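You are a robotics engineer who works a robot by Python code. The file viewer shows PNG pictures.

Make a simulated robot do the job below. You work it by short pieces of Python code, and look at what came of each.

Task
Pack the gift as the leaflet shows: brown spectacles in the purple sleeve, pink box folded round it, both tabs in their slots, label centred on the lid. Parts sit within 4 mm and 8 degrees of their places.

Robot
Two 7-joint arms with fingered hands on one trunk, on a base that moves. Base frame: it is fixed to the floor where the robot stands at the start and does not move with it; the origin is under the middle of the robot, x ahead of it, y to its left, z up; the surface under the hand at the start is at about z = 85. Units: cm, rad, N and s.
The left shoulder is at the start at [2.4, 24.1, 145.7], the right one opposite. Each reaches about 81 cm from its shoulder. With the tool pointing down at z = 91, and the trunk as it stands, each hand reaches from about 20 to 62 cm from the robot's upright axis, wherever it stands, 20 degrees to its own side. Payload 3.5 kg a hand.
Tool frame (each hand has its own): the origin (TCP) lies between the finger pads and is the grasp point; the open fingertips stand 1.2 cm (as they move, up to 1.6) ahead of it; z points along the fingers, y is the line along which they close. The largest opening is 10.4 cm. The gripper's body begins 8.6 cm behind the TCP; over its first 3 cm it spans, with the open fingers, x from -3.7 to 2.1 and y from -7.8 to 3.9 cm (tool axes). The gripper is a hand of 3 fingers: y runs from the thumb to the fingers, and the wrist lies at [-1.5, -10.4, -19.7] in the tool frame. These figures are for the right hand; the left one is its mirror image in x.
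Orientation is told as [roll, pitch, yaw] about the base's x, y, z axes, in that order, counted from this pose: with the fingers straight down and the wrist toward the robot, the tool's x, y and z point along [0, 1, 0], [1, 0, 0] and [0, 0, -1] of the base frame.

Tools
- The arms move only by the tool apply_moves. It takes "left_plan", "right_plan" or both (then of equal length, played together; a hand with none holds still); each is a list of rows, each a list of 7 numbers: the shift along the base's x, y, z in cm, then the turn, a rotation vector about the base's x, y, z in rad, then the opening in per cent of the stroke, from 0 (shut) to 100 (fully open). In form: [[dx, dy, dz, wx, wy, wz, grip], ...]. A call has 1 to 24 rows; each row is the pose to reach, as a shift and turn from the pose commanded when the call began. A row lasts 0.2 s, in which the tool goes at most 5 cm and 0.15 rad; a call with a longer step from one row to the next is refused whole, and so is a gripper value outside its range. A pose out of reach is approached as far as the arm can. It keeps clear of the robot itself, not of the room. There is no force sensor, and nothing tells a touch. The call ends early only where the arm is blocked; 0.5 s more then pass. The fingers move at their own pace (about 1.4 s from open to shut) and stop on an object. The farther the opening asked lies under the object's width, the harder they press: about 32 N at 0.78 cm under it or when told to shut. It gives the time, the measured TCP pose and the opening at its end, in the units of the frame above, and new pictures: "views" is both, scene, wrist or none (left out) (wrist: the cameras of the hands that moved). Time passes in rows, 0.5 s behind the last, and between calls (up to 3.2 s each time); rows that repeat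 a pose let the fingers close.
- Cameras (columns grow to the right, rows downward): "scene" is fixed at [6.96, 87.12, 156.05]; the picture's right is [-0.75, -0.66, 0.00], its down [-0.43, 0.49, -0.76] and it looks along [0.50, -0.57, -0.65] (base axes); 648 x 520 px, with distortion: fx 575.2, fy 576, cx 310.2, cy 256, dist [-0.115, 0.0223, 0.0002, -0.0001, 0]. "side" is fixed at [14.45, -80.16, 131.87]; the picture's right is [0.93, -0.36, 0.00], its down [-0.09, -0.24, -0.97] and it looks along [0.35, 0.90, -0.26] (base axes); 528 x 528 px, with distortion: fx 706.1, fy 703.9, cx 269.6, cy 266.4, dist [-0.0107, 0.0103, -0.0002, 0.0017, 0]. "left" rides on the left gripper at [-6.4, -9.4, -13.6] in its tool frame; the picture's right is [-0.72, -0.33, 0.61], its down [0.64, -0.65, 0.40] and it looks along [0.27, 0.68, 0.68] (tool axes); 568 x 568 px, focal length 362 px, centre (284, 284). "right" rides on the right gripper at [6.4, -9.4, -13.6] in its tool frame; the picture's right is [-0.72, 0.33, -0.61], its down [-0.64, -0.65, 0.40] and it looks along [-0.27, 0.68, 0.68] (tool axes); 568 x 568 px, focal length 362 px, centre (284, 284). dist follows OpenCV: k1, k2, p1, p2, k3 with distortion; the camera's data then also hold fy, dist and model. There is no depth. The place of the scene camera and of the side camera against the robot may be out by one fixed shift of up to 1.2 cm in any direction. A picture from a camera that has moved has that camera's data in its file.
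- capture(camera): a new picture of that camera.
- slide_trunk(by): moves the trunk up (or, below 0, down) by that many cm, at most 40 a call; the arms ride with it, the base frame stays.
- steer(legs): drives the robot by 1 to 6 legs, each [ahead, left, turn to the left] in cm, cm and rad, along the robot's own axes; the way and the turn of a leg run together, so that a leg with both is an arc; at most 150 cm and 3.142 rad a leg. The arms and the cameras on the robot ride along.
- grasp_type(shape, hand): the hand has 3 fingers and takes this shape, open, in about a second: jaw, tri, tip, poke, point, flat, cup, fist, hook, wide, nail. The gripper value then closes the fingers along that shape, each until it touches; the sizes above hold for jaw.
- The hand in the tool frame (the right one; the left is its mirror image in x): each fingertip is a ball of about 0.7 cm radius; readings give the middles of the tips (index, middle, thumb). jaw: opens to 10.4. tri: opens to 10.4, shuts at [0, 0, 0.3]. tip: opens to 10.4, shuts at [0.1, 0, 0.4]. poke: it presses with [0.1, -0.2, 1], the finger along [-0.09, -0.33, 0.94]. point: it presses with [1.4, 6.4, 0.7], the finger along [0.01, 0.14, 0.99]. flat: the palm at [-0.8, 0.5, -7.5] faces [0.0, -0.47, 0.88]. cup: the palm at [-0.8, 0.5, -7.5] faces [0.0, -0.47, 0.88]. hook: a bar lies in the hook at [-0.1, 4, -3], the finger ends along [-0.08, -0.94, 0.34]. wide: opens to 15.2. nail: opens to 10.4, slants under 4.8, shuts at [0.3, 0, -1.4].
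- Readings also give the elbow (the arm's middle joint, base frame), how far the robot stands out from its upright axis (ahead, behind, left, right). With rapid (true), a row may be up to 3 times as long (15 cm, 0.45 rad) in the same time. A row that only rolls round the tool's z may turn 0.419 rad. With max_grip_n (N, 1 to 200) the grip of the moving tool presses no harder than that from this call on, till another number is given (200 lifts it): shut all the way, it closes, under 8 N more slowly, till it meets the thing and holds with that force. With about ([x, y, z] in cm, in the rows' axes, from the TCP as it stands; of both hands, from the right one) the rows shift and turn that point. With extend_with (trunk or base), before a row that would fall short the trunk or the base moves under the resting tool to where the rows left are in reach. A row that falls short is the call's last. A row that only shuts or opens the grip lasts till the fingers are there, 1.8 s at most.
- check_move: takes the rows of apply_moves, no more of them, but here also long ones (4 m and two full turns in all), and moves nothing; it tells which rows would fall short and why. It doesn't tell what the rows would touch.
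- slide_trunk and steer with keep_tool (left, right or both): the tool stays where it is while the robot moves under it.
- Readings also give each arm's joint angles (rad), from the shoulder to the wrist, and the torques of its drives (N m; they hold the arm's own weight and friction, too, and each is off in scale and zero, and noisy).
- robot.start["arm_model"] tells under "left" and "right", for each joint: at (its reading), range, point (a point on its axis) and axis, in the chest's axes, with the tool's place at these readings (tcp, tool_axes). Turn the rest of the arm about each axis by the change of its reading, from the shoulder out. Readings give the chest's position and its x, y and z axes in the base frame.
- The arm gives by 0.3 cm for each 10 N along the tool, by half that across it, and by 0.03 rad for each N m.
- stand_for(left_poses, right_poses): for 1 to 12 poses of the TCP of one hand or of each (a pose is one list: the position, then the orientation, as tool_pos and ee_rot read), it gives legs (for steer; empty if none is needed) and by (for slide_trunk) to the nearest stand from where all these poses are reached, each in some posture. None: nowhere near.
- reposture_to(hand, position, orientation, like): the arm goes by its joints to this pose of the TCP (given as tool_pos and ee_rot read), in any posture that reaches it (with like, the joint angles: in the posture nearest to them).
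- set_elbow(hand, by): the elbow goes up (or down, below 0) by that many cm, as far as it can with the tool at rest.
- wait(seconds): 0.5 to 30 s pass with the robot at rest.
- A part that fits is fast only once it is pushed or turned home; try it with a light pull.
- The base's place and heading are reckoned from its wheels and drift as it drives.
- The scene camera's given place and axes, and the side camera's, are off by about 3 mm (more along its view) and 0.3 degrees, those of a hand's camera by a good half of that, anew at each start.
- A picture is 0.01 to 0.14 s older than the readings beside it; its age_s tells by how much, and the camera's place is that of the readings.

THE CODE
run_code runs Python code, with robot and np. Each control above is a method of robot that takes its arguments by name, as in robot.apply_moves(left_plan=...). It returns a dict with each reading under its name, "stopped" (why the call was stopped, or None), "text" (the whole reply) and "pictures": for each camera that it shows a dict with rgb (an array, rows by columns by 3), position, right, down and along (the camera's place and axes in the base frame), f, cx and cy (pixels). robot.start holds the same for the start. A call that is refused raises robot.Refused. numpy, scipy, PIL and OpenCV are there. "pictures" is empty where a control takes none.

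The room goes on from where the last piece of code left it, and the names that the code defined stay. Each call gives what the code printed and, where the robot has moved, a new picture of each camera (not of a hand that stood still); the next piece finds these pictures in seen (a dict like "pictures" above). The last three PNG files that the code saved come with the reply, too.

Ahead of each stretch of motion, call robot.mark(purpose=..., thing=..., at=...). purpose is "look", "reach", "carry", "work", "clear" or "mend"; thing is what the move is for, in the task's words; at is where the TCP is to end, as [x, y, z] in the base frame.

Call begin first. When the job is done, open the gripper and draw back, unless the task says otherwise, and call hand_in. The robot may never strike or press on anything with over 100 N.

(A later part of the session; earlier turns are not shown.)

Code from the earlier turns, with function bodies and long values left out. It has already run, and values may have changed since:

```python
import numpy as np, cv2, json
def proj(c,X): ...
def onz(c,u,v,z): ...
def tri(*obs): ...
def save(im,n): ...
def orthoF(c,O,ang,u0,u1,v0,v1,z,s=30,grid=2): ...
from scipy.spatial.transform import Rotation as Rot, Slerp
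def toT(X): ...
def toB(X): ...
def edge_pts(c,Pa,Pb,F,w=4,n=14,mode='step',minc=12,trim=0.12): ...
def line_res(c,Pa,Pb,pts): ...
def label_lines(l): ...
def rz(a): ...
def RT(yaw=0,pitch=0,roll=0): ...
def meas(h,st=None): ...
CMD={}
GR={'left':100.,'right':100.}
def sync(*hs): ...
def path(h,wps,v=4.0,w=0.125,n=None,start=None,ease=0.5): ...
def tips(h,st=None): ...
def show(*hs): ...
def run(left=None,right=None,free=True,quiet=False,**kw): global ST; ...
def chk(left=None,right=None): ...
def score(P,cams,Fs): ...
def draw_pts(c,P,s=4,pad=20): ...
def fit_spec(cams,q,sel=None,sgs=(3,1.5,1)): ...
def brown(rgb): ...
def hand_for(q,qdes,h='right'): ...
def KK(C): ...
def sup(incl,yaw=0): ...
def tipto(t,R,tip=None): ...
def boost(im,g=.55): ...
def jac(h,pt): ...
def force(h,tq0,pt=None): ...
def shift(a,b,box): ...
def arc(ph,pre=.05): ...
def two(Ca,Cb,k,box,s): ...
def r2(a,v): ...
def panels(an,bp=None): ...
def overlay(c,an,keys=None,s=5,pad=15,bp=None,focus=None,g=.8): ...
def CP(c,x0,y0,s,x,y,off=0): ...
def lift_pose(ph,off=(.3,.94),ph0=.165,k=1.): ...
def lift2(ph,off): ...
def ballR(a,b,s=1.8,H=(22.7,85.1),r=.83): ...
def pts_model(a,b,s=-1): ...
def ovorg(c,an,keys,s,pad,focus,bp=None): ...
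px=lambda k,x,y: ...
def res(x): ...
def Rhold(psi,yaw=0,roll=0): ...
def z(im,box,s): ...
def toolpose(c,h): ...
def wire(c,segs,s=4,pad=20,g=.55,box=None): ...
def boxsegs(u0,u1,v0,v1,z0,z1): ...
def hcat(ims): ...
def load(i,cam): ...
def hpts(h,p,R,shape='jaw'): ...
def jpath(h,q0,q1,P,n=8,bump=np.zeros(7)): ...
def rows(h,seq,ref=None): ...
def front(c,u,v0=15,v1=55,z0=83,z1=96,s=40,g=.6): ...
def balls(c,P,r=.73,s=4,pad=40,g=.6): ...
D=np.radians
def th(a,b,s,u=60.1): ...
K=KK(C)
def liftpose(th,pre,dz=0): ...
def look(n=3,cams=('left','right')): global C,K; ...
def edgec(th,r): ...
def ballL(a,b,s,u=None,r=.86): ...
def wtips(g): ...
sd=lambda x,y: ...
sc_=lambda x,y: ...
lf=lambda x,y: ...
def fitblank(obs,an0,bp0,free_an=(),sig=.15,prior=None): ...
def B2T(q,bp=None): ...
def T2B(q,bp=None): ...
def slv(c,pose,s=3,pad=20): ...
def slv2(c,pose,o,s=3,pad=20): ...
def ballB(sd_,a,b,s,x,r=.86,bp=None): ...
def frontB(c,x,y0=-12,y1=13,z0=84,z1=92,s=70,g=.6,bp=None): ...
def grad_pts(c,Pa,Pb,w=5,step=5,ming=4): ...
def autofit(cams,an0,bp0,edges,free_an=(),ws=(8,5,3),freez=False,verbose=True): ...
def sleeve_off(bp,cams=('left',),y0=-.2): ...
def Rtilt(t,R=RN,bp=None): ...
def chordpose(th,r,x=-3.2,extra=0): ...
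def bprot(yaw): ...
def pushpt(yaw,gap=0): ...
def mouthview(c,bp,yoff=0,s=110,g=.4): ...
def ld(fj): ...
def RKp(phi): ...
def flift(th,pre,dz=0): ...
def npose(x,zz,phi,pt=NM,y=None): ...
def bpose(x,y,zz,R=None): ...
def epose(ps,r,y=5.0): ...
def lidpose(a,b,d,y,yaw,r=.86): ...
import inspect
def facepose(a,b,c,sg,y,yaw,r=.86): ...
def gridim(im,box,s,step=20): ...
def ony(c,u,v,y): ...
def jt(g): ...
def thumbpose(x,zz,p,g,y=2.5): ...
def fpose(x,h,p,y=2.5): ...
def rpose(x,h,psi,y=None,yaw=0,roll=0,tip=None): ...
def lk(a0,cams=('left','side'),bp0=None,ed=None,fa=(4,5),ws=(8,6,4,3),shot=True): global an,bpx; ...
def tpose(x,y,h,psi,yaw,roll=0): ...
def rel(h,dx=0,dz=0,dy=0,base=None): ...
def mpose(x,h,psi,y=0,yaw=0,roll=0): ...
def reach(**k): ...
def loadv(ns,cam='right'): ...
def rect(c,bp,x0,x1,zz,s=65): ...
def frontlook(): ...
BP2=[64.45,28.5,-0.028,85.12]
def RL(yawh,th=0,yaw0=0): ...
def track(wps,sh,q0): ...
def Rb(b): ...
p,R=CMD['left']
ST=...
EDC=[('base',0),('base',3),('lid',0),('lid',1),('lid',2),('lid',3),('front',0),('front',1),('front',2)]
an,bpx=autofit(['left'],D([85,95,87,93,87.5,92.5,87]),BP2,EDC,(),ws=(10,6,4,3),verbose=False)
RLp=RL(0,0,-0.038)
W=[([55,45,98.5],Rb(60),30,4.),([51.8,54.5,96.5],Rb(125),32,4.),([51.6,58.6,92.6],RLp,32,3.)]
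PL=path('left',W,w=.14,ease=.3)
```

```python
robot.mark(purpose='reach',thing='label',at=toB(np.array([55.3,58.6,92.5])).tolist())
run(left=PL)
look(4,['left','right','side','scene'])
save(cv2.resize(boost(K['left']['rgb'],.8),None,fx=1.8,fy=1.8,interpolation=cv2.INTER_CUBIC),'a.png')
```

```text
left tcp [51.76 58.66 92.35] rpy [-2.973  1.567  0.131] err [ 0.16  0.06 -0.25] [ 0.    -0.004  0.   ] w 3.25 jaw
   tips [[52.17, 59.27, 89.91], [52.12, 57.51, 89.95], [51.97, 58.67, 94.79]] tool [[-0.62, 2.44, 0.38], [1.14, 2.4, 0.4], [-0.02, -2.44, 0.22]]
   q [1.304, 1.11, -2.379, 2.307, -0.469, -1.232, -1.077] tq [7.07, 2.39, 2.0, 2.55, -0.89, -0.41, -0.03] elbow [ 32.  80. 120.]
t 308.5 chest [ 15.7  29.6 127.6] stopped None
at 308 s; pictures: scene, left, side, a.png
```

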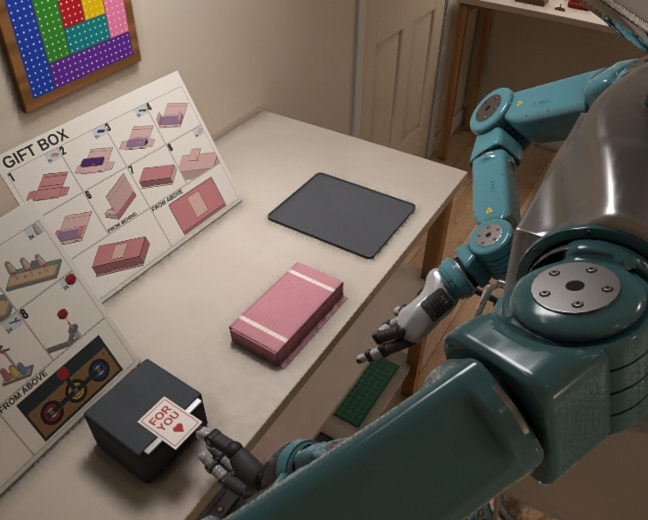

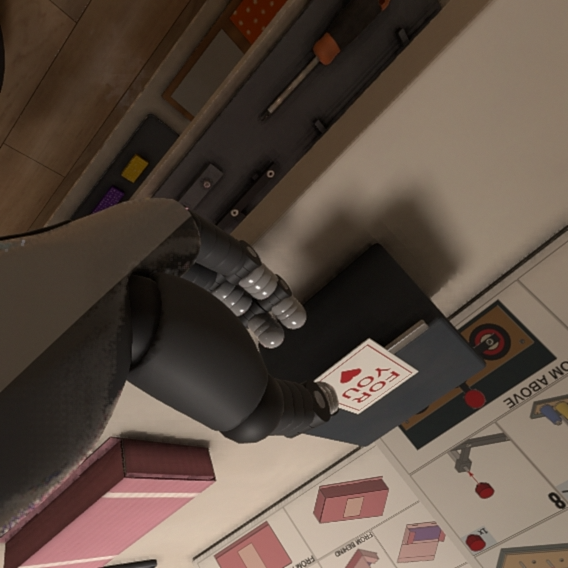

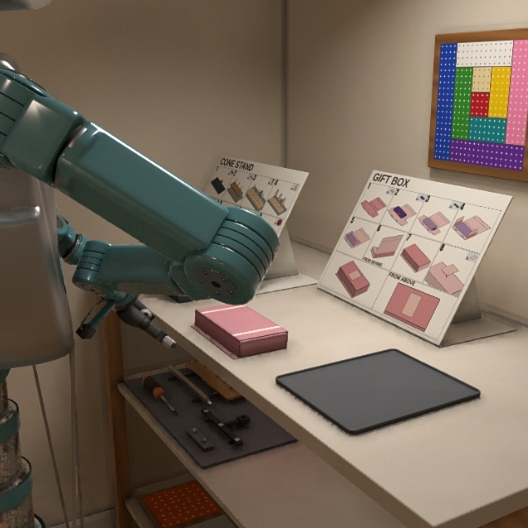

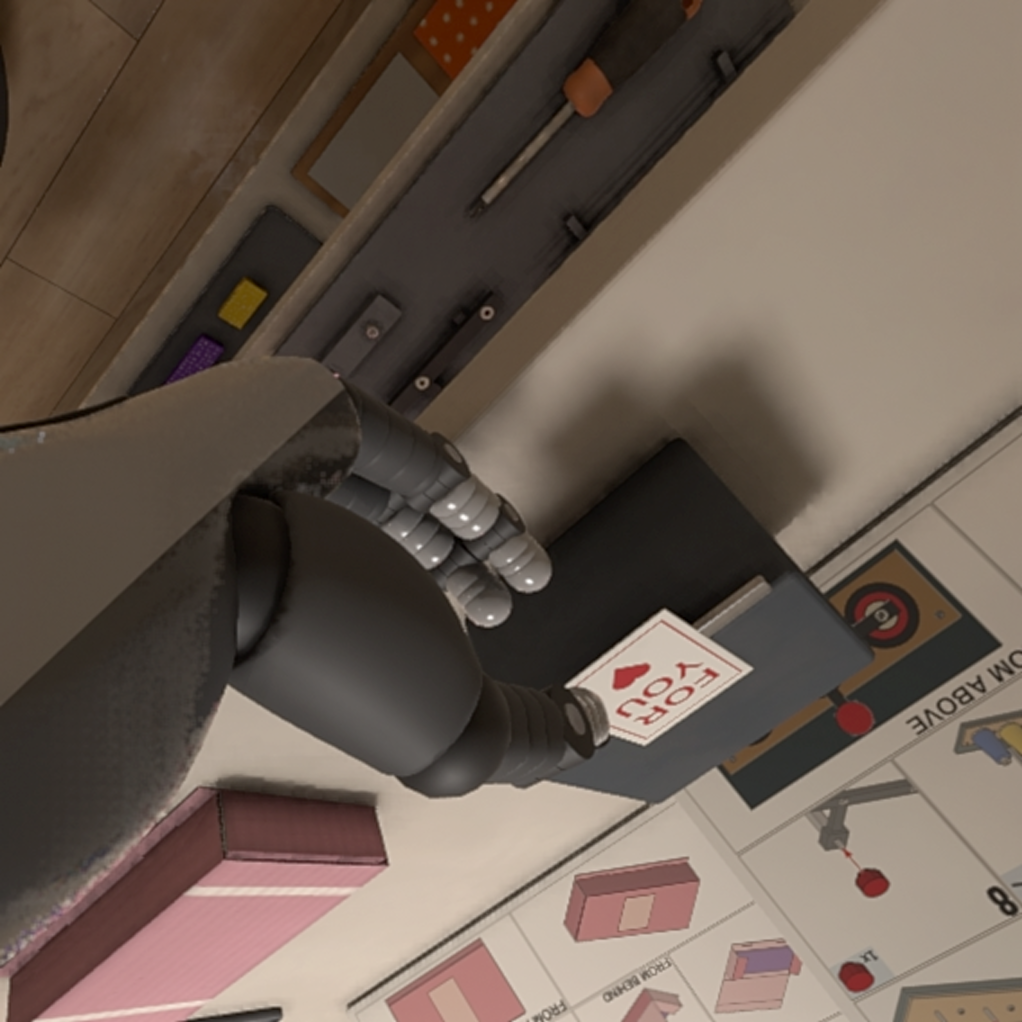

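```python
look('lab0',['left','right','side','scene'])
import inspect
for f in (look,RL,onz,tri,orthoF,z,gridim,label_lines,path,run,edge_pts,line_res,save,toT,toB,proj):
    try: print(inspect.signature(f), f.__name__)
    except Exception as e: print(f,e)
print(meas('left'))
print(K.keys())
```

```text
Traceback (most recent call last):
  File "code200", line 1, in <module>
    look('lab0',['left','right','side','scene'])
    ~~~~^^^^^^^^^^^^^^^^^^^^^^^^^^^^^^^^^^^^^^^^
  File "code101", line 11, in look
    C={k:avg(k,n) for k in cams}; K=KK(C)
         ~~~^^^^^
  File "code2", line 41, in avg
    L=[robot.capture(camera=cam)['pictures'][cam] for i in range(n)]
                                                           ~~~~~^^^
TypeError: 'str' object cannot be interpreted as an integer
at 308 s; pictures: none, as the robot has not moved
```

```python
look(4,['left','right','side','scene'])
print(meas('left'))
print(K.keys(), K['left'].keys() if isinstance(K['left'],dict) else type(K['left']))
```

```text
(array([51.758, 58.664, 92.35 ]), array([[-0.038,  0.004,  0.999],
       [-0.999,  0.   , -0.038],
       [-0.001, -1.   ,  0.004]]))
dict_keys(['left', 'right', 'side', 'scene']) dict_keys(['position', 'right', 'down', 'along', 'f', 'cx', 'cy', 'age_s', 'rgb'])
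at 308 s; pictures: none, as the robot has not moved
```

```python
save(cv2.resize(K['left']['rgb'],None,fx=1.6,fy=1.6,interpolation=cv2.INTER_CUBIC),'a.png')
save(gridim(K['left']['rgb'],(270,290,460,460),5,20),'b.png')
p=proj(K['scene'],np.array([[58.0,58.5,92.45]]))[0]; print(p)
x,y=int(p[0]),int(p[1])
save(gridim(K['scene']['rgb'],(x-80,y-70,x+80,y+80),6,20),'c.png')
print(K['left']['position'])
```

```text
[169.2   421.197]
[ 38.285  65.542 101.919]
at 308 s; pictures: a.png, b.png, c.png
```

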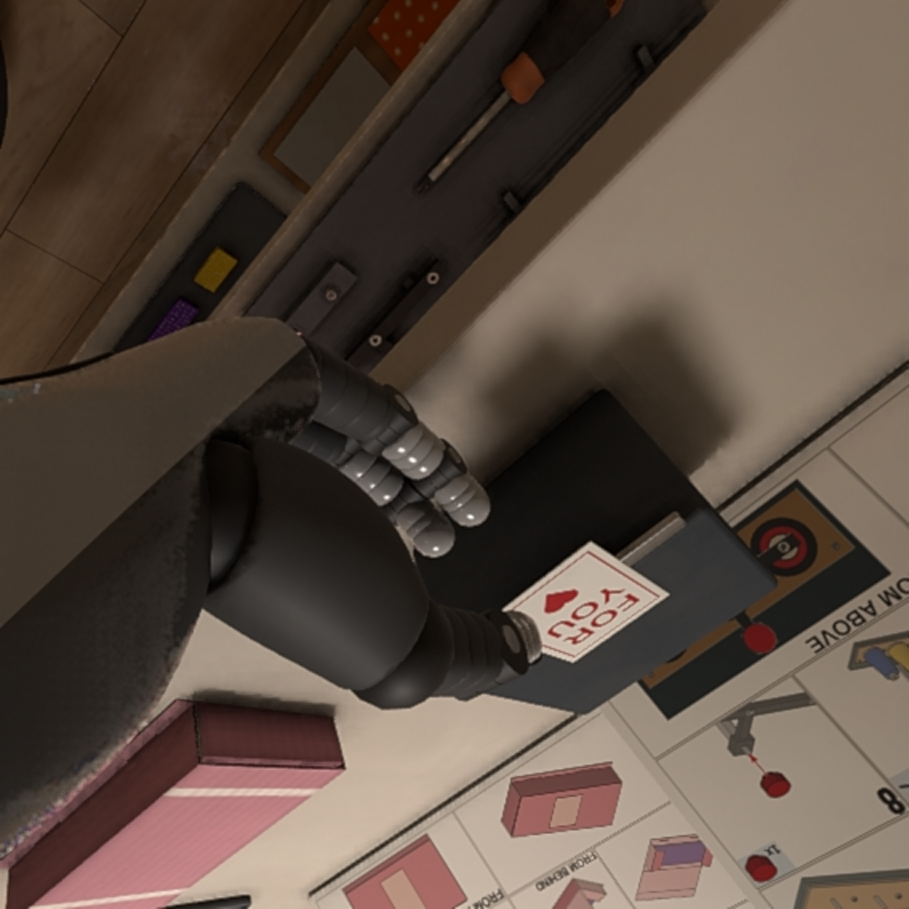

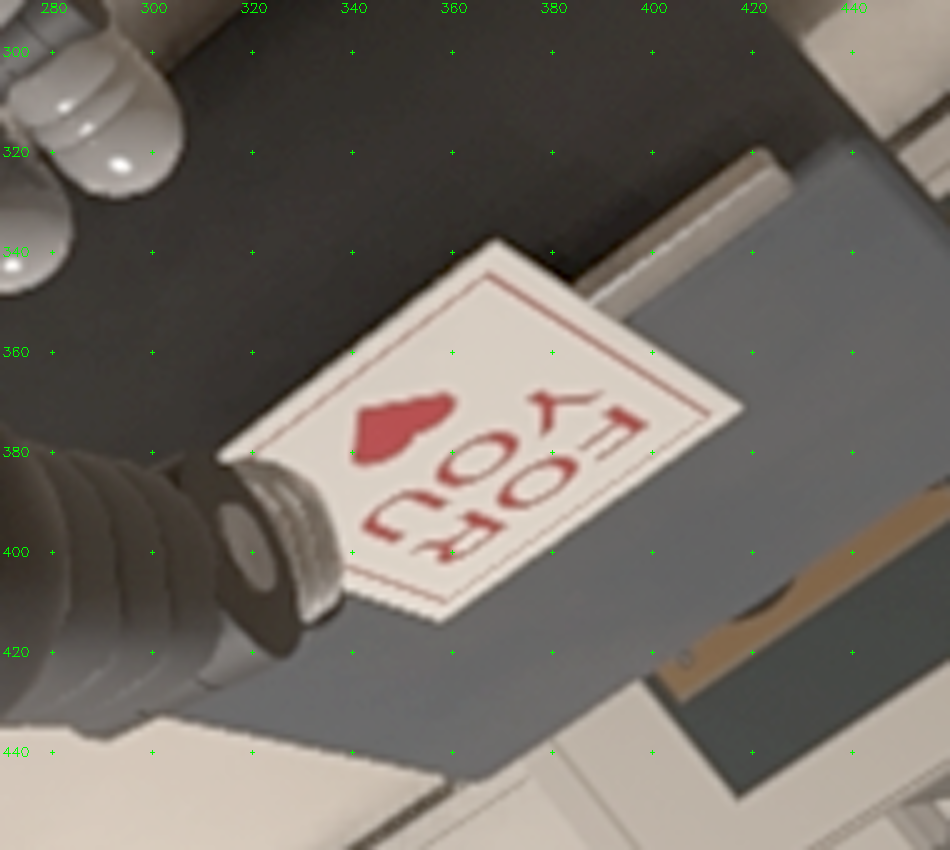

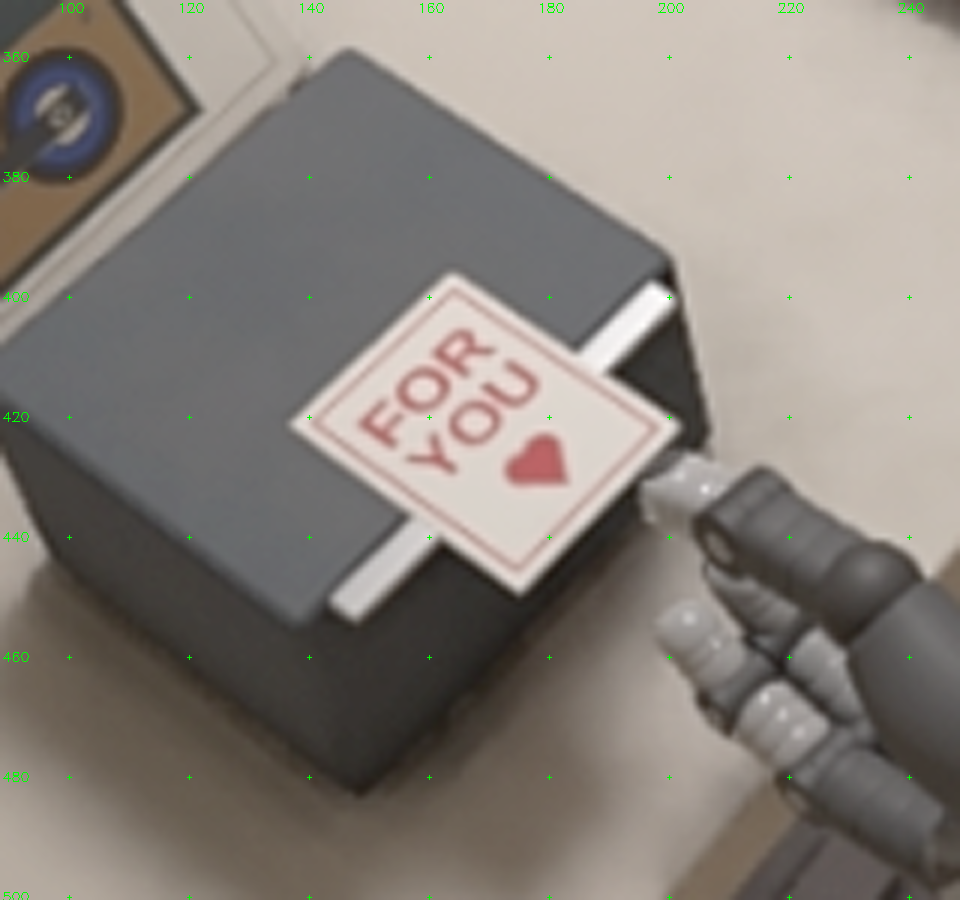

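```python
from scipy.optimize import least_squares
cl=K['left']; cs=K['scene']
Lp={'nl':(368.7,337.3),'fl':(418.4,371),'fr':(357.3,414),'nr':(313,380.7)}
Sp={'nl':(175,449.7),'fl':(136.7,421.3),'fr':(163.6,395.6),'nr':(202,421.6)}
for k in Lp:
    print(k, tri((cl,*Lp[k]),(cs,*Sp[k])), onz(cl,*Lp[k],92.45), onz(cs,*Sp[k],92.45))
def lab_c(p,hl=3.575,hw=2.55):
    R=Rot.from_rotvec(p[3:6]).as_matrix()
    return {k:p[:3]+R@np.array([a*hl,b*hw,0]) for k,(a,b) in dict(nl=(-1,1),fl=(1,1),fr=(1,-1),nr=(-1,-1)).items()}
def f(q):
    p=np.array([q[0],q[1],q[2],0,0,q[3]]); C_=lab_c(p)
    return np.concatenate([proj(cl,C_[k][None])[0]-Lp[k] for k in Lp])
r=least_squares(f,[58.3,58.5,92.45,-0.038]); print(r.x,r.fun)
def f(q):
    p=np.array([q[0],q[1],q[2],0,0,q[3]]); C_=lab_c(p,q[4],q[5])
    return np.concatenate([proj(cl,C_[k][None])[0]-Lp[k] for k in Lp]+[proj(cs,C_[k][None]-np.array([q[6],q[7],0]))[0]-Sp[k] for k in Lp]+[[(q[6]-.35)/.3,q[7]/.3]])
r=least_squares(f,[58.3,58.5,92.45,-0.038,3.575,2.55,.35,0]); print(r.x,r.fun)
print(tips('left'))
# fingertip check in picture
tp=tips('left')
print(proj(cl,np.array(tp)), proj(cs,np.array(tp)))
```

```text
nl (array([54.439, 61.312, 92.6  ]), [0.01, 0.01]) [54.693 61.257 92.45 ] [54.522 61.245 92.45 ]
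fl (array([61.408, 61.   , 92.686]), [0.02, 0.02]) [61.983 60.908 92.45 ] [61.566 60.89  92.45 ]
fr (array([61.328, 55.931, 92.602]), [0.01, 0.01]) [61.707 55.762 92.45 ] [61.429 55.873 92.45 ]
nr (array([54.427, 56.799, 92.544]), [0.57, 0.57]) [54.546 57.35  92.45 ] [54.365 56.18  92.45 ]
[60.561 58.031 91.264 -0.091] [ 6.256  0.408 -4.129 -1.056  1.215 -5.888 -4.063  5.296]
[59.116 58.538 91.99  -0.094  3.603  2.324  0.843  0.168] [ 4.232 -0.303 -3.201  0.803  3.757 -5.319 -5.094  3.842 -0.498 -0.825  0.846 -2.748  0.202  0.548 -1.219  2.814  1.642  0.561]
[[52.17  59.271 89.912]
 [52.124 57.511 89.951]
 [51.969 58.675 94.791]]
[[294.158 311.562]
 [271.364 332.31 ]
 [320.792 396.153]] [[202.144 457.865]
 [211.076 447.813]
 [201.449 434.228]]
at 308 s; pictures: none, as the robot has not moved
```

```python
ks=['nl','fl','fr']
def f(q):
    p=np.array([q[0],q[1],q[2],0,0,q[3]]); C_=lab_c(p)
    return np.concatenate([proj(cl,C_[k][None])[0]-Lp[k] for k in ks])
r=least_squares(f,[58.3,58.5,92.45,-0.038]); print(r.x,r.fun)
def f(q):
    p=np.array([q[0],q[1],q[2],0,0,q[3]]); C_=lab_c(p,q[4],q[5])
    return np.concatenate([proj(cl,C_[k][None])[0]-Lp[k] for k in ks]+[proj(cs,C_[k][None]-np.array([q[6],q[7],0]))[0]-Sp[k] for k in Lp]+[[(q[6]-.35)/.3,q[7]/.3]])
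r=least_squares(f,[58.3,58.5,92.45,-0.038,3.575,2.55,.35,0]); print(r.x,r.fun)
im=gridim(K['left']['rgb'],(250,280,380,430),7,20)
for t in tips('left'):
    p=proj(cl,t[None])[0]; rr=0.7*cl['f']/np.linalg.norm(t-cl['position'])
    cv2.circle(im,(int((p[0]-250+.5)*7),int((p[1]-280+.5)*7)),int(rr*7),(0,255,255),1)
save(im,'a.png')
im=gridim(K['scene']['rgb'],(180,410,250,490),10,20)
for t in tips('left'):
    p=proj(cs,t[None])[0]; rr=0.7*cs['f']/np.linalg.norm(t-cs['position'])
    cv2.circle(im,(int((p[0]-180+.5)*10),int((p[1]-410+.5)*10)),int(rr*10),(0,255,255),1)
save(im,'b.png')
p=proj(K['side'],np.array([[56.0,58.5,92.45]]))[0]; print(p)
x,y=int(p[0]),int(p[1])
save(gridim(K['side']['rgb'],(max(0,x-60),y-50,x+60,y+50),8,20),'c.png')
```

```text
[57.918 58.606 92.589 -0.046] [ 0.063  0.095 -0.018 -0.217 -0.065  0.103]
[58.031 58.579 92.538 -0.045  3.561  2.542  0.125 -0.004] [ 0.214  0.456 -0.286 -0.252  0.148 -0.242  0.018  0.081 -0.59  -0.047  0.287 -0.076  0.564  0.231 -0.75  -0.013]
[159.357 264.538]
at 308 s; pictures: a.png, b.png, c.png
```

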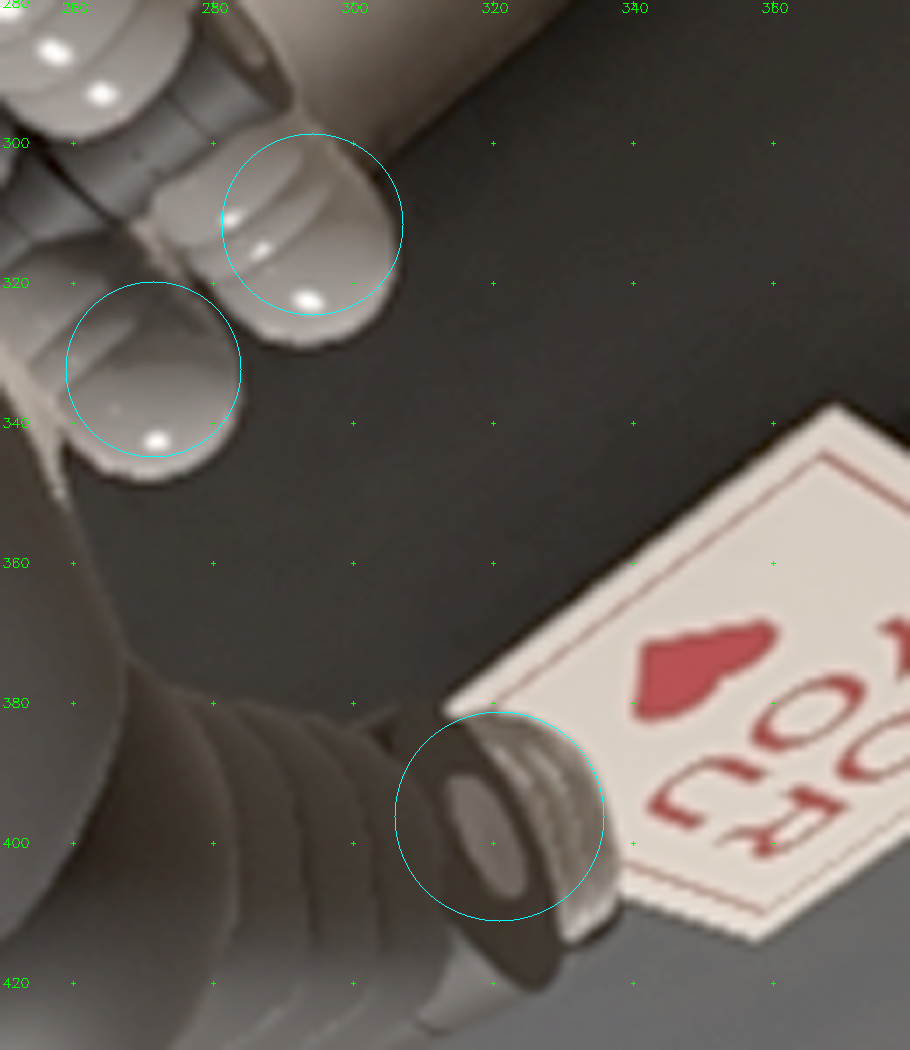

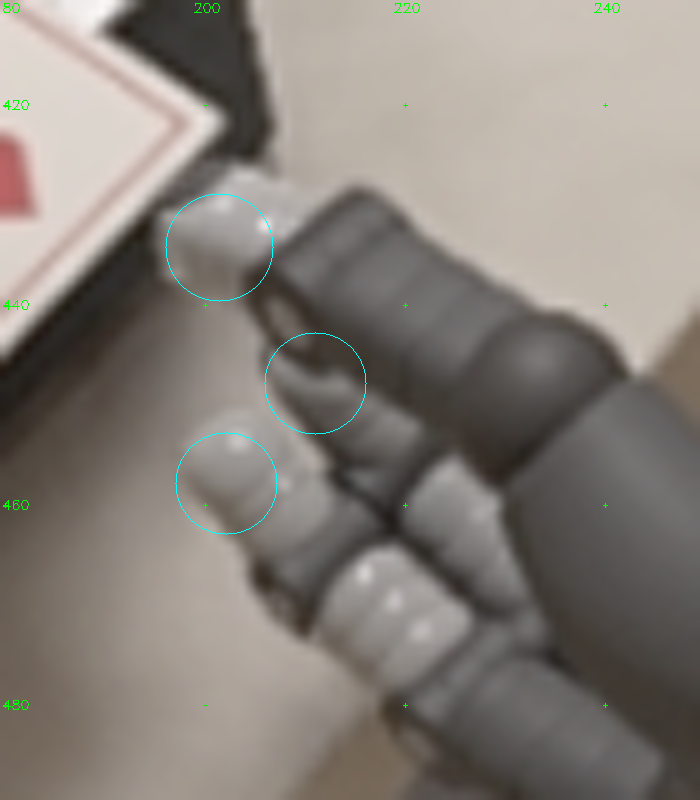

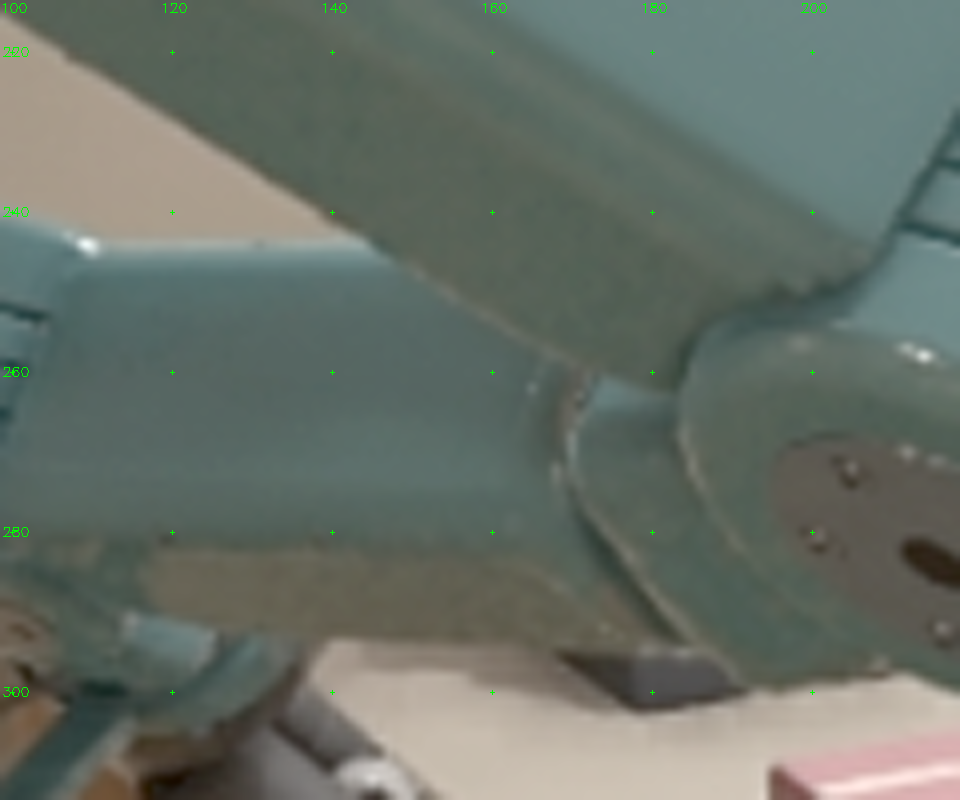

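```python
RLg=RL(0,0,-0.044)
Pg=np.array([54.9,58.72,92.45])
print(CMD['left'][0], GR)
rows=path('left',[(Pg,RLg,24)],v=1.2)
print(len(rows)); print(np.round(np.array(rows),3) if not isinstance(rows[0],tuple) else rows)
```

```text
[51.758 58.664 92.35 ] {'left': 32.0, 'right': 100.0}
4
[(array([52.455, 58.677, 92.372]), array([[-0.039,  0.003,  0.999],
       [-0.999,  0.   , -0.039],
       [-0.   , -1.   ,  0.003]]), 30.225), (array([53.329, 58.692, 92.4  ]), array([[-0.041,  0.002,  0.999],
       [-0.999,  0.   , -0.041],
       [-0.   , -1.   ,  0.002]]), 28.0), (array([54.203, 58.708, 92.428]), array([[-0.043,  0.001,  0.999],
       [-0.999,  0.   , -0.043],
       [-0.   , -1.   ,  0.001]]), 25.775), (array([54.9 , 58.72, 92.45]), array([[-0.044,  0.   ,  0.999],
       [-0.999,  0.   , -0.044],
       [-0.   , -1.   ,  0.   ]]), 24.0)]
at 308 s; pictures: none, as the robot has not moved
```

```python
import linecache
found=[]
for k,v_ in linecache.cache.items():
    if k.startswith('code') and len(v_)>2:
        src=''.join(v_[2])
        if 'def rows(' in src and 'linecache' not in src: found.append((k,src))
for k,src in found:
    i=src.index('def rows('); print(k, src[i:i+700]); print('-----')
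```

```text
code15 def rows(h,seq,ref=None):
    p0,Rs=ref or CMD[h]
    return [[*map(float,toB(p-p0)),*map(float,toB(Rot.from_matrix(R@Rs.T).as_rotvec())),float(np.clip(g,0,100))] for p,R,g in seq]
-----
code89 def rows(h,seq,ref=None):
    p0,Rs=ref or CMD[h]; out=[]; pr=np.zeros(3)
    for p,R,g in seq:
        r=Rot.from_matrix(R@Rs.T).as_rotvec(); n=np.linalg.norm(r)
        if n>1.5:
            r2_=r-2*np.pi*r/n
            if np.linalg.norm(r2_-pr)<np.linalg.norm(r-pr): r=r2_
        pr=r; out.append([*map(float,toB(p-p0)),*map(float,toB(r)),float(np.clip(g,0,100))])
    return out
W=jpath('right',q0,q1,[p0,[60,21.5,99],[59.5,20,98],p1],bump=[0,0,0,0,0,-.3,0])
sR=path('right',[(p,R,100) for p,R in W],w=.14,ease=.2); print(len(sR))
chk(right=sR[1::2]+[(np.array(p),RH,100) for p in([60.5,24,89.5],[60.5,27.5,88.5],[60.8,32.3,88.3],[57,32.3,88.8],[53,32.3,89.5],[53,26,92])])
-----
at 308 s; pictures: none, as the robot has not moved
```

```python
def rows(h,seq,ref=None):
    p0,Rs=ref or CMD[h]; out=[]; pr=np.zeros(3)
    for p,R,g in seq:
        r=Rot.from_matrix(R@Rs.T).as_rotvec(); n=np.linalg.norm(r)
        if n>1.5:
            r2_=r-2*np.pi*r/n
            if np.linalg.norm(r2_-pr)<np.linalg.norm(r-pr): r=r2_
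        pr=r; out.append([*map(float,toB(p-p0)),*map(float,toB(r)),float(np.clip(g,0,100))])
    return out
print(toB(np.zeros(3)))
sL=path('left',[(Pg,RLg,20)],v=1.2)
print(np.round(rows('left',sL),3))
assert reach(left=sL)
robot.mark(purpose='reach',thing='label',at=toB(Pg).tolist())
tq0=np.array(ST['left_joint torques'])
run(left=sL+[(Pg,RLg,0),(Pg,RLg,0)],max_grip_n=20,free=False)
print(force('left',tq0))
look(3,['left','scene'])
save(gridim(K['left']['rgb'],(250,280,460,470),5,20),'a.png')
save(gridim(K['scene']['rgb'],(120,370,250,490),8,20),'b.png')
```

```text
[0. 0. 0.]
[[ 0.687  0.116  0.022 -0.     0.001 -0.001 29.338]
 [ 1.549  0.262  0.05  -0.001  0.002 -0.003 26.   ]
 [ 2.411  0.408  0.078 -0.001  0.003 -0.005 22.662]
 [ 3.099  0.525  0.1   -0.001  0.004 -0.006 20.   ]]
left tcp [54.89 58.87 92.66] rpy [ 2.897  1.565 -0.284] err [-0.01  0.15  0.21] [-0.002 -0.006  0.005] w 0.0 jaw
   tips [[55.44, 59.76, 92.2], [55.02, 57.88, 92.4], [55.06, 58.89, 93.07]] tool [[-0.91, 0.46, 0.51], [0.98, 0.26, 0.16], [-0.03, -0.41, 0.17]]
   q [1.232, 1.124, -2.201, 2.238, -0.389, -1.133, -1.154] tq [6.85, 3.04, 2.12, 2.49, -0.67, -0.18, -0.06] elbow [ 31.  80. 120.]
t 311.2 chest [ 15.6  29.7 127.8] stopped None
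[ 0.3  0.2 -1. ]
at 311 s; pictures: scene, left, side, a.png, b.png
```

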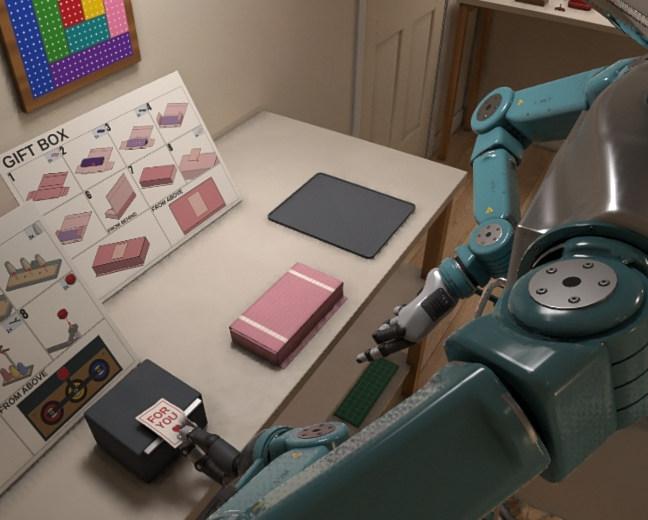

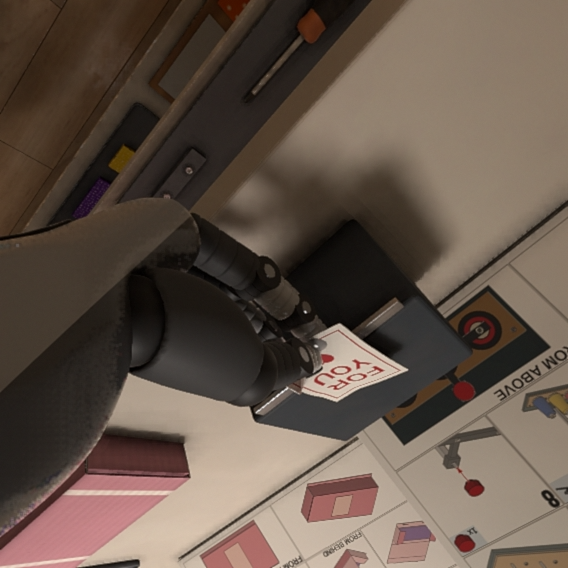

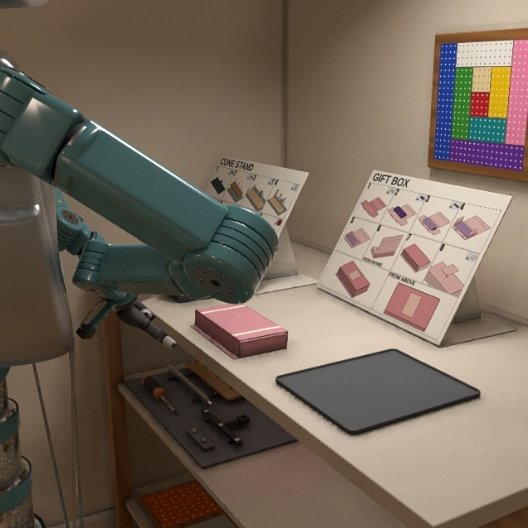

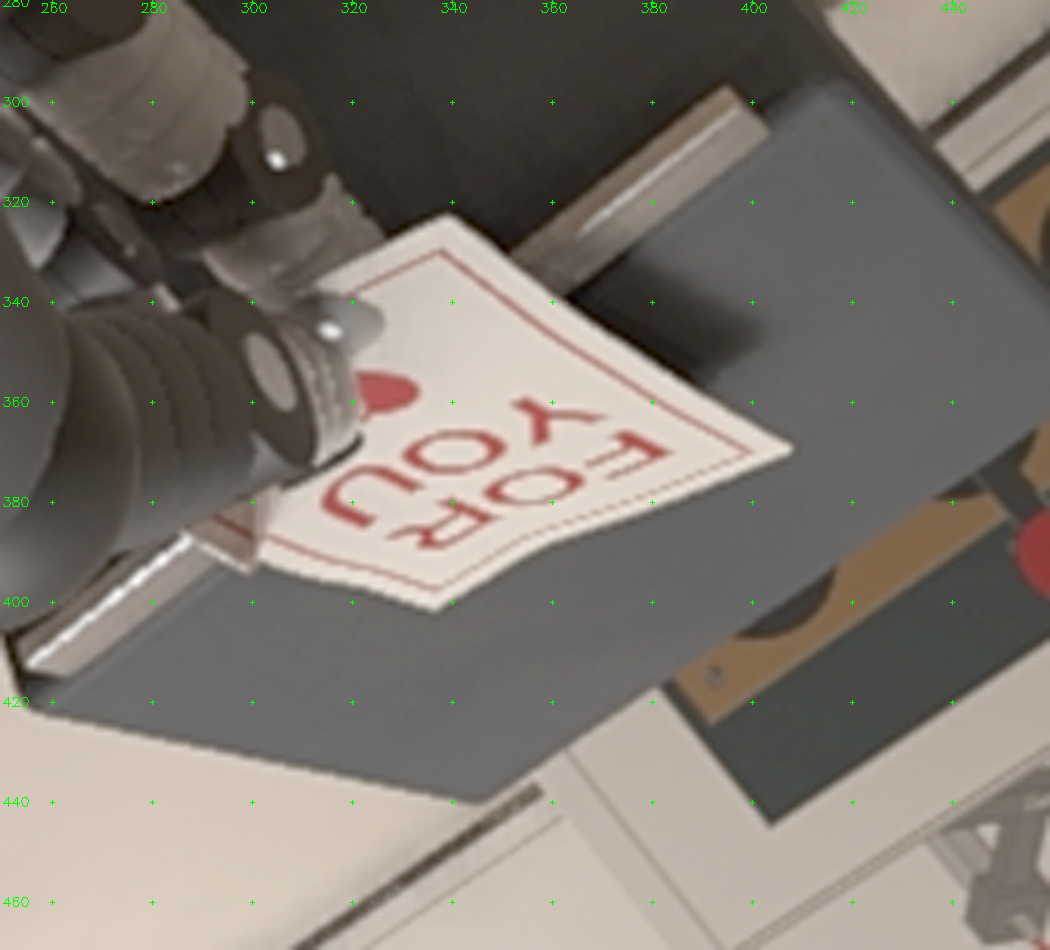

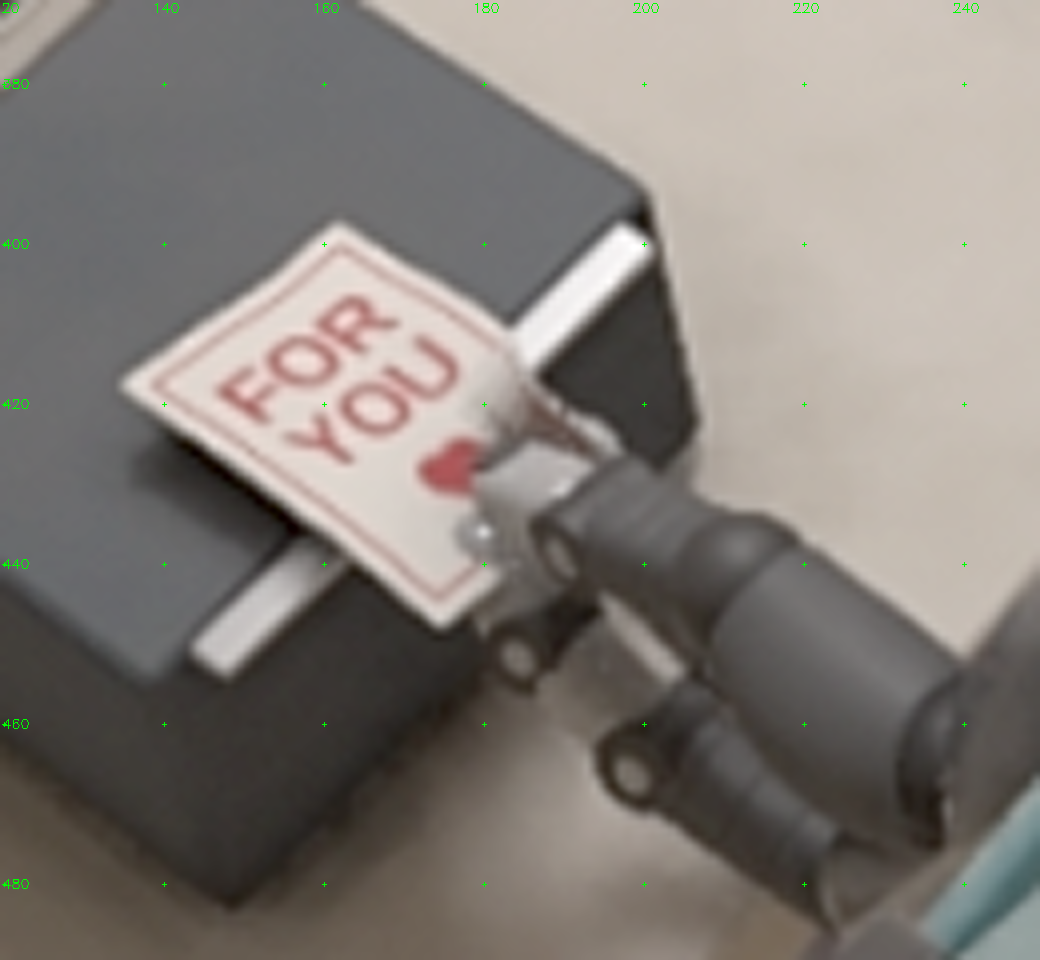

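```python
look(8,['left','scene','right'])
save(gridim(K['left']['rgb'],(260,300,360,410),9,20),'a.png')
save(gridim(K['scene']['rgb'],(160,400,220,460),15,20),'b.png')
p=proj(K['right'],np.array([[56.0,58.5,92.45]]))[0]; print(p)
save(cv2.resize(K['right']['rgb'],None,fx=1.6,fy=1.6,interpolation=cv2.INTER_CUBIC),'c.png')
print(ST['text'])
```

```text
[397.342 222.653]
t: 311.2
left_tool_pos: [45.48, 66.41, 92.66]
left_ee_rot: [2.897, 1.565, -0.134]
left_gripper_width: 0.0
left_shape: jaw
left_fingertips: [[-0.91, 0.46, 0.51], [0.98, 0.26, 0.16], [-0.03, -0.41, 0.17]]
left_joint angles: [1.232, 1.124, -2.201, 2.238, -0.389, -1.133, -1.154]
left_joint torques: [6.85, 3.04, 2.12, 2.49, -0.67, -0.18, -0.06]
left_elbow: [18.68, 83.57, 120.18]
right_tool_pos: [38.53, 33.54, 89.28]
right_ee_rot: [-0.738, 0.003, 1.693]
right_gripper_width: 10.42
right_shape: tip
right_fingertips: [[-0.06, 5.78, 0.17], [-0.96, -0.4, -4.69], [-0.06, -6.03, 0.1]]
right_joint angles: [1.056, 0.562, -2.044, 2.309, -0.284, -1.131, 0.454]
right_joint torques: [7.91, 0.63, 4.38, 4.17, -0.53, 0.14, 0.06]
right_elbow: [39.95, -2.72, 111.64]
left joints allow a turn about the tool's z of: [2.094, -0.698]
trunk travel left (down, up): [-37.1, 38.3]
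robot x, y, heading: [8.22, 31.04, 0.15]
stands out: [43.3, 24.0, 57.4, 45.0]
chest position: [11.0, 31.69, 127.83]
chest axes: [[0.9863, 0.1463, -0.0764], [-0.1467, 0.9892, 0.0], [0.0755, 0.0112, 0.9971]]
at 311 s; pictures: a.png, b.png, c.png
```

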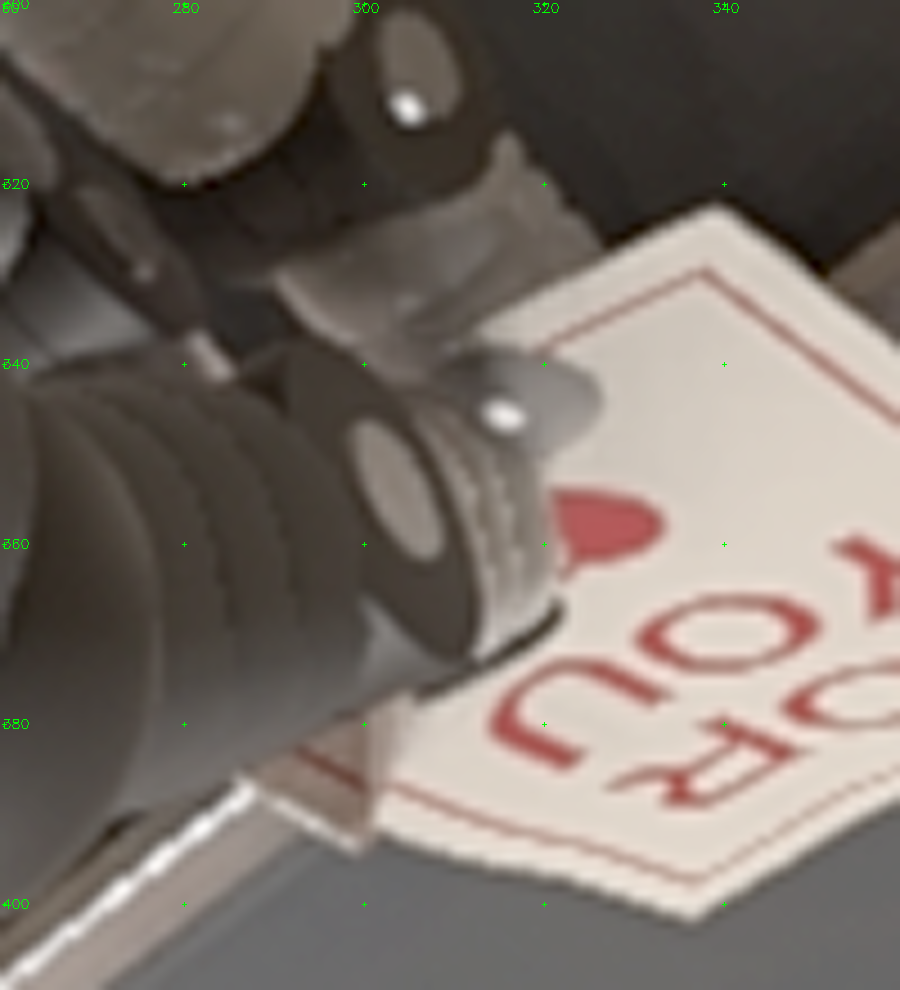

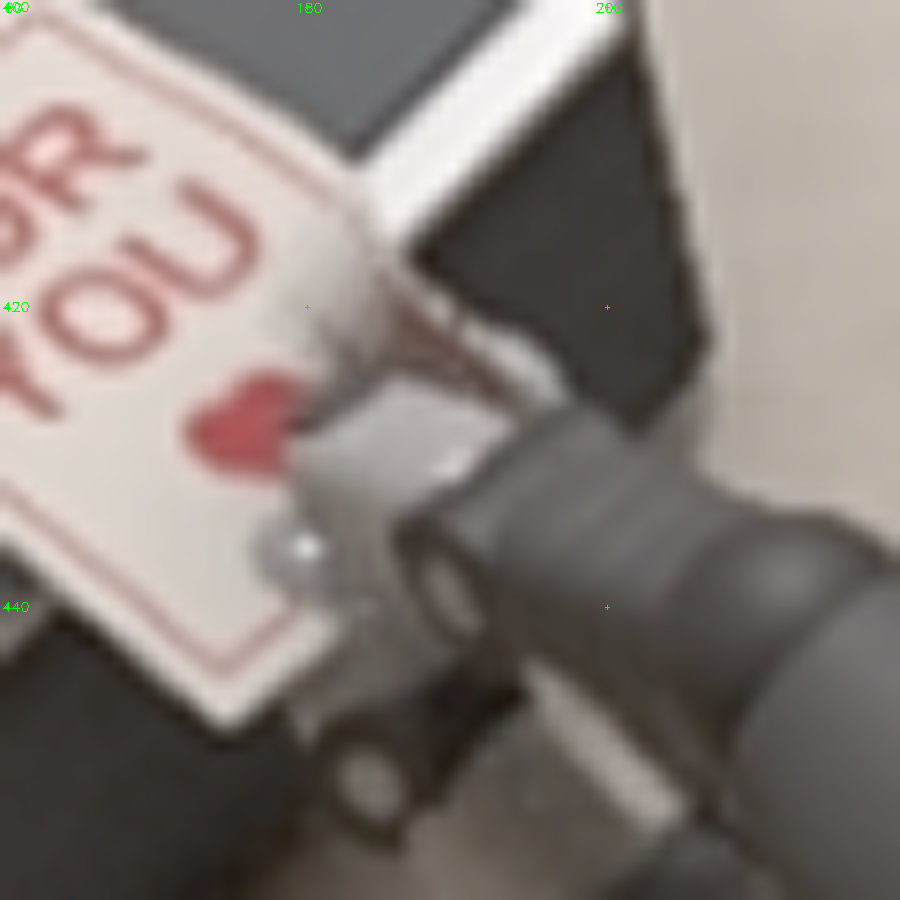

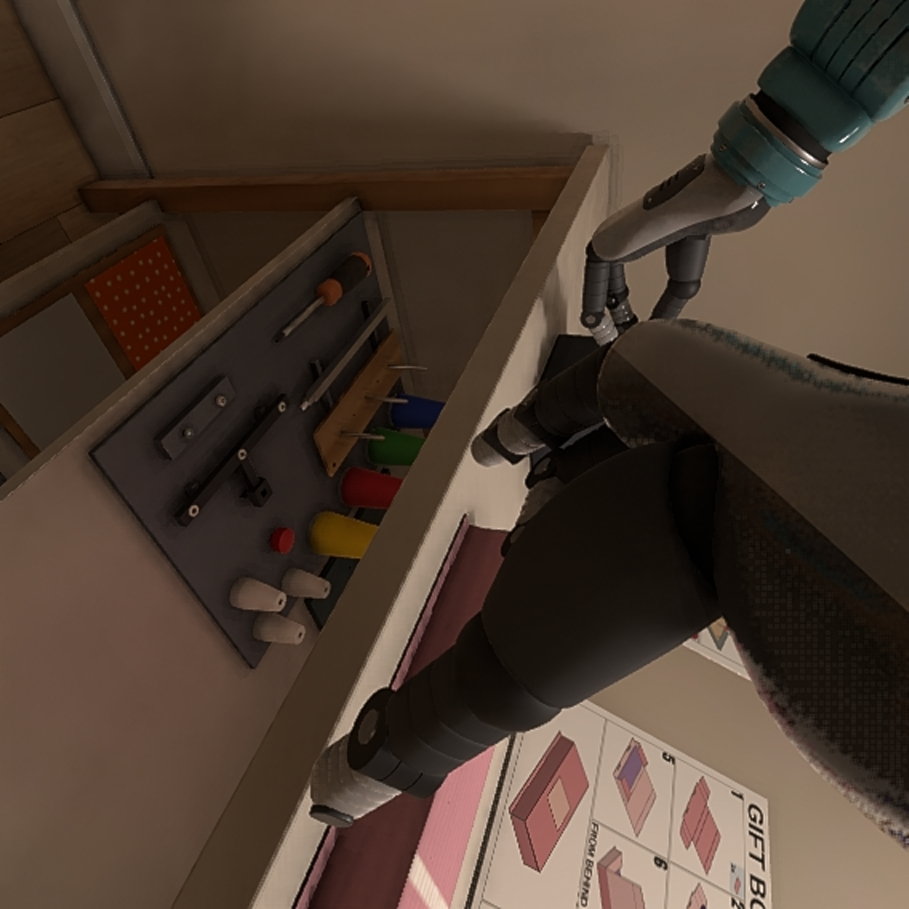

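```python
cl=K['left']; cs=K['scene']
Lp={'nl':(339,322),'fl':(408.5,369.3),'fr':(336.7,401.7)}
Sp={'nl':(174.5,448),'fl':(134.3,417.5),'fr':(161.7,397)}
for k in Lp: print(k, tri((cl,*Lp[k]),(cs,*Sp[k])))
robot.mark(purpose='reach',thing='label',at=toB(Pg).tolist())
run(left=[(Pg,RLg,0)],max_grip_n=4,free=False)
look(6,['left','scene'])
save(gridim(K['left']['rgb'],(250,280,460,470),5,20),'a.png')
save(gridim(K['scene']['rgb'],(120,370,250,490),8,20),'b.png')
```

```text
nl (array([54.383, 61.402, 93.089]), [0.06, 0.06])
fl (array([61.405, 61.22 , 93.707]), [0.1, 0.1])
fr (array([61.366, 56.364, 92.659]), [0.08, 0.08])
left tcp [54.84 58.77 92.6 ] rpy [ 2.821  1.566 -0.359] err [-0.06  0.05  0.15] [-0.002 -0.004  0.006] w 0.0 jaw
   tips [[55.16, 59.33, 92.17], [55.07, 57.66, 92.17], [55.05, 58.78, 92.86]] tool [[-0.58, 0.43, 0.3], [1.09, 0.43, 0.27], [-0.02, -0.26, 0.21]]
   q [1.232, 1.124, -2.201, 2.238, -0.391, -1.133, -1.154] tq [7.54, 2.22, 2.66, 2.34, -0.81, -0.5, -0.1] elbow [ 31.  80. 120.]
t 311.9 chest [ 15.6  29.7 127.8] stopped None
at 312 s; pictures: scene, left, side, a.png, b.png
```

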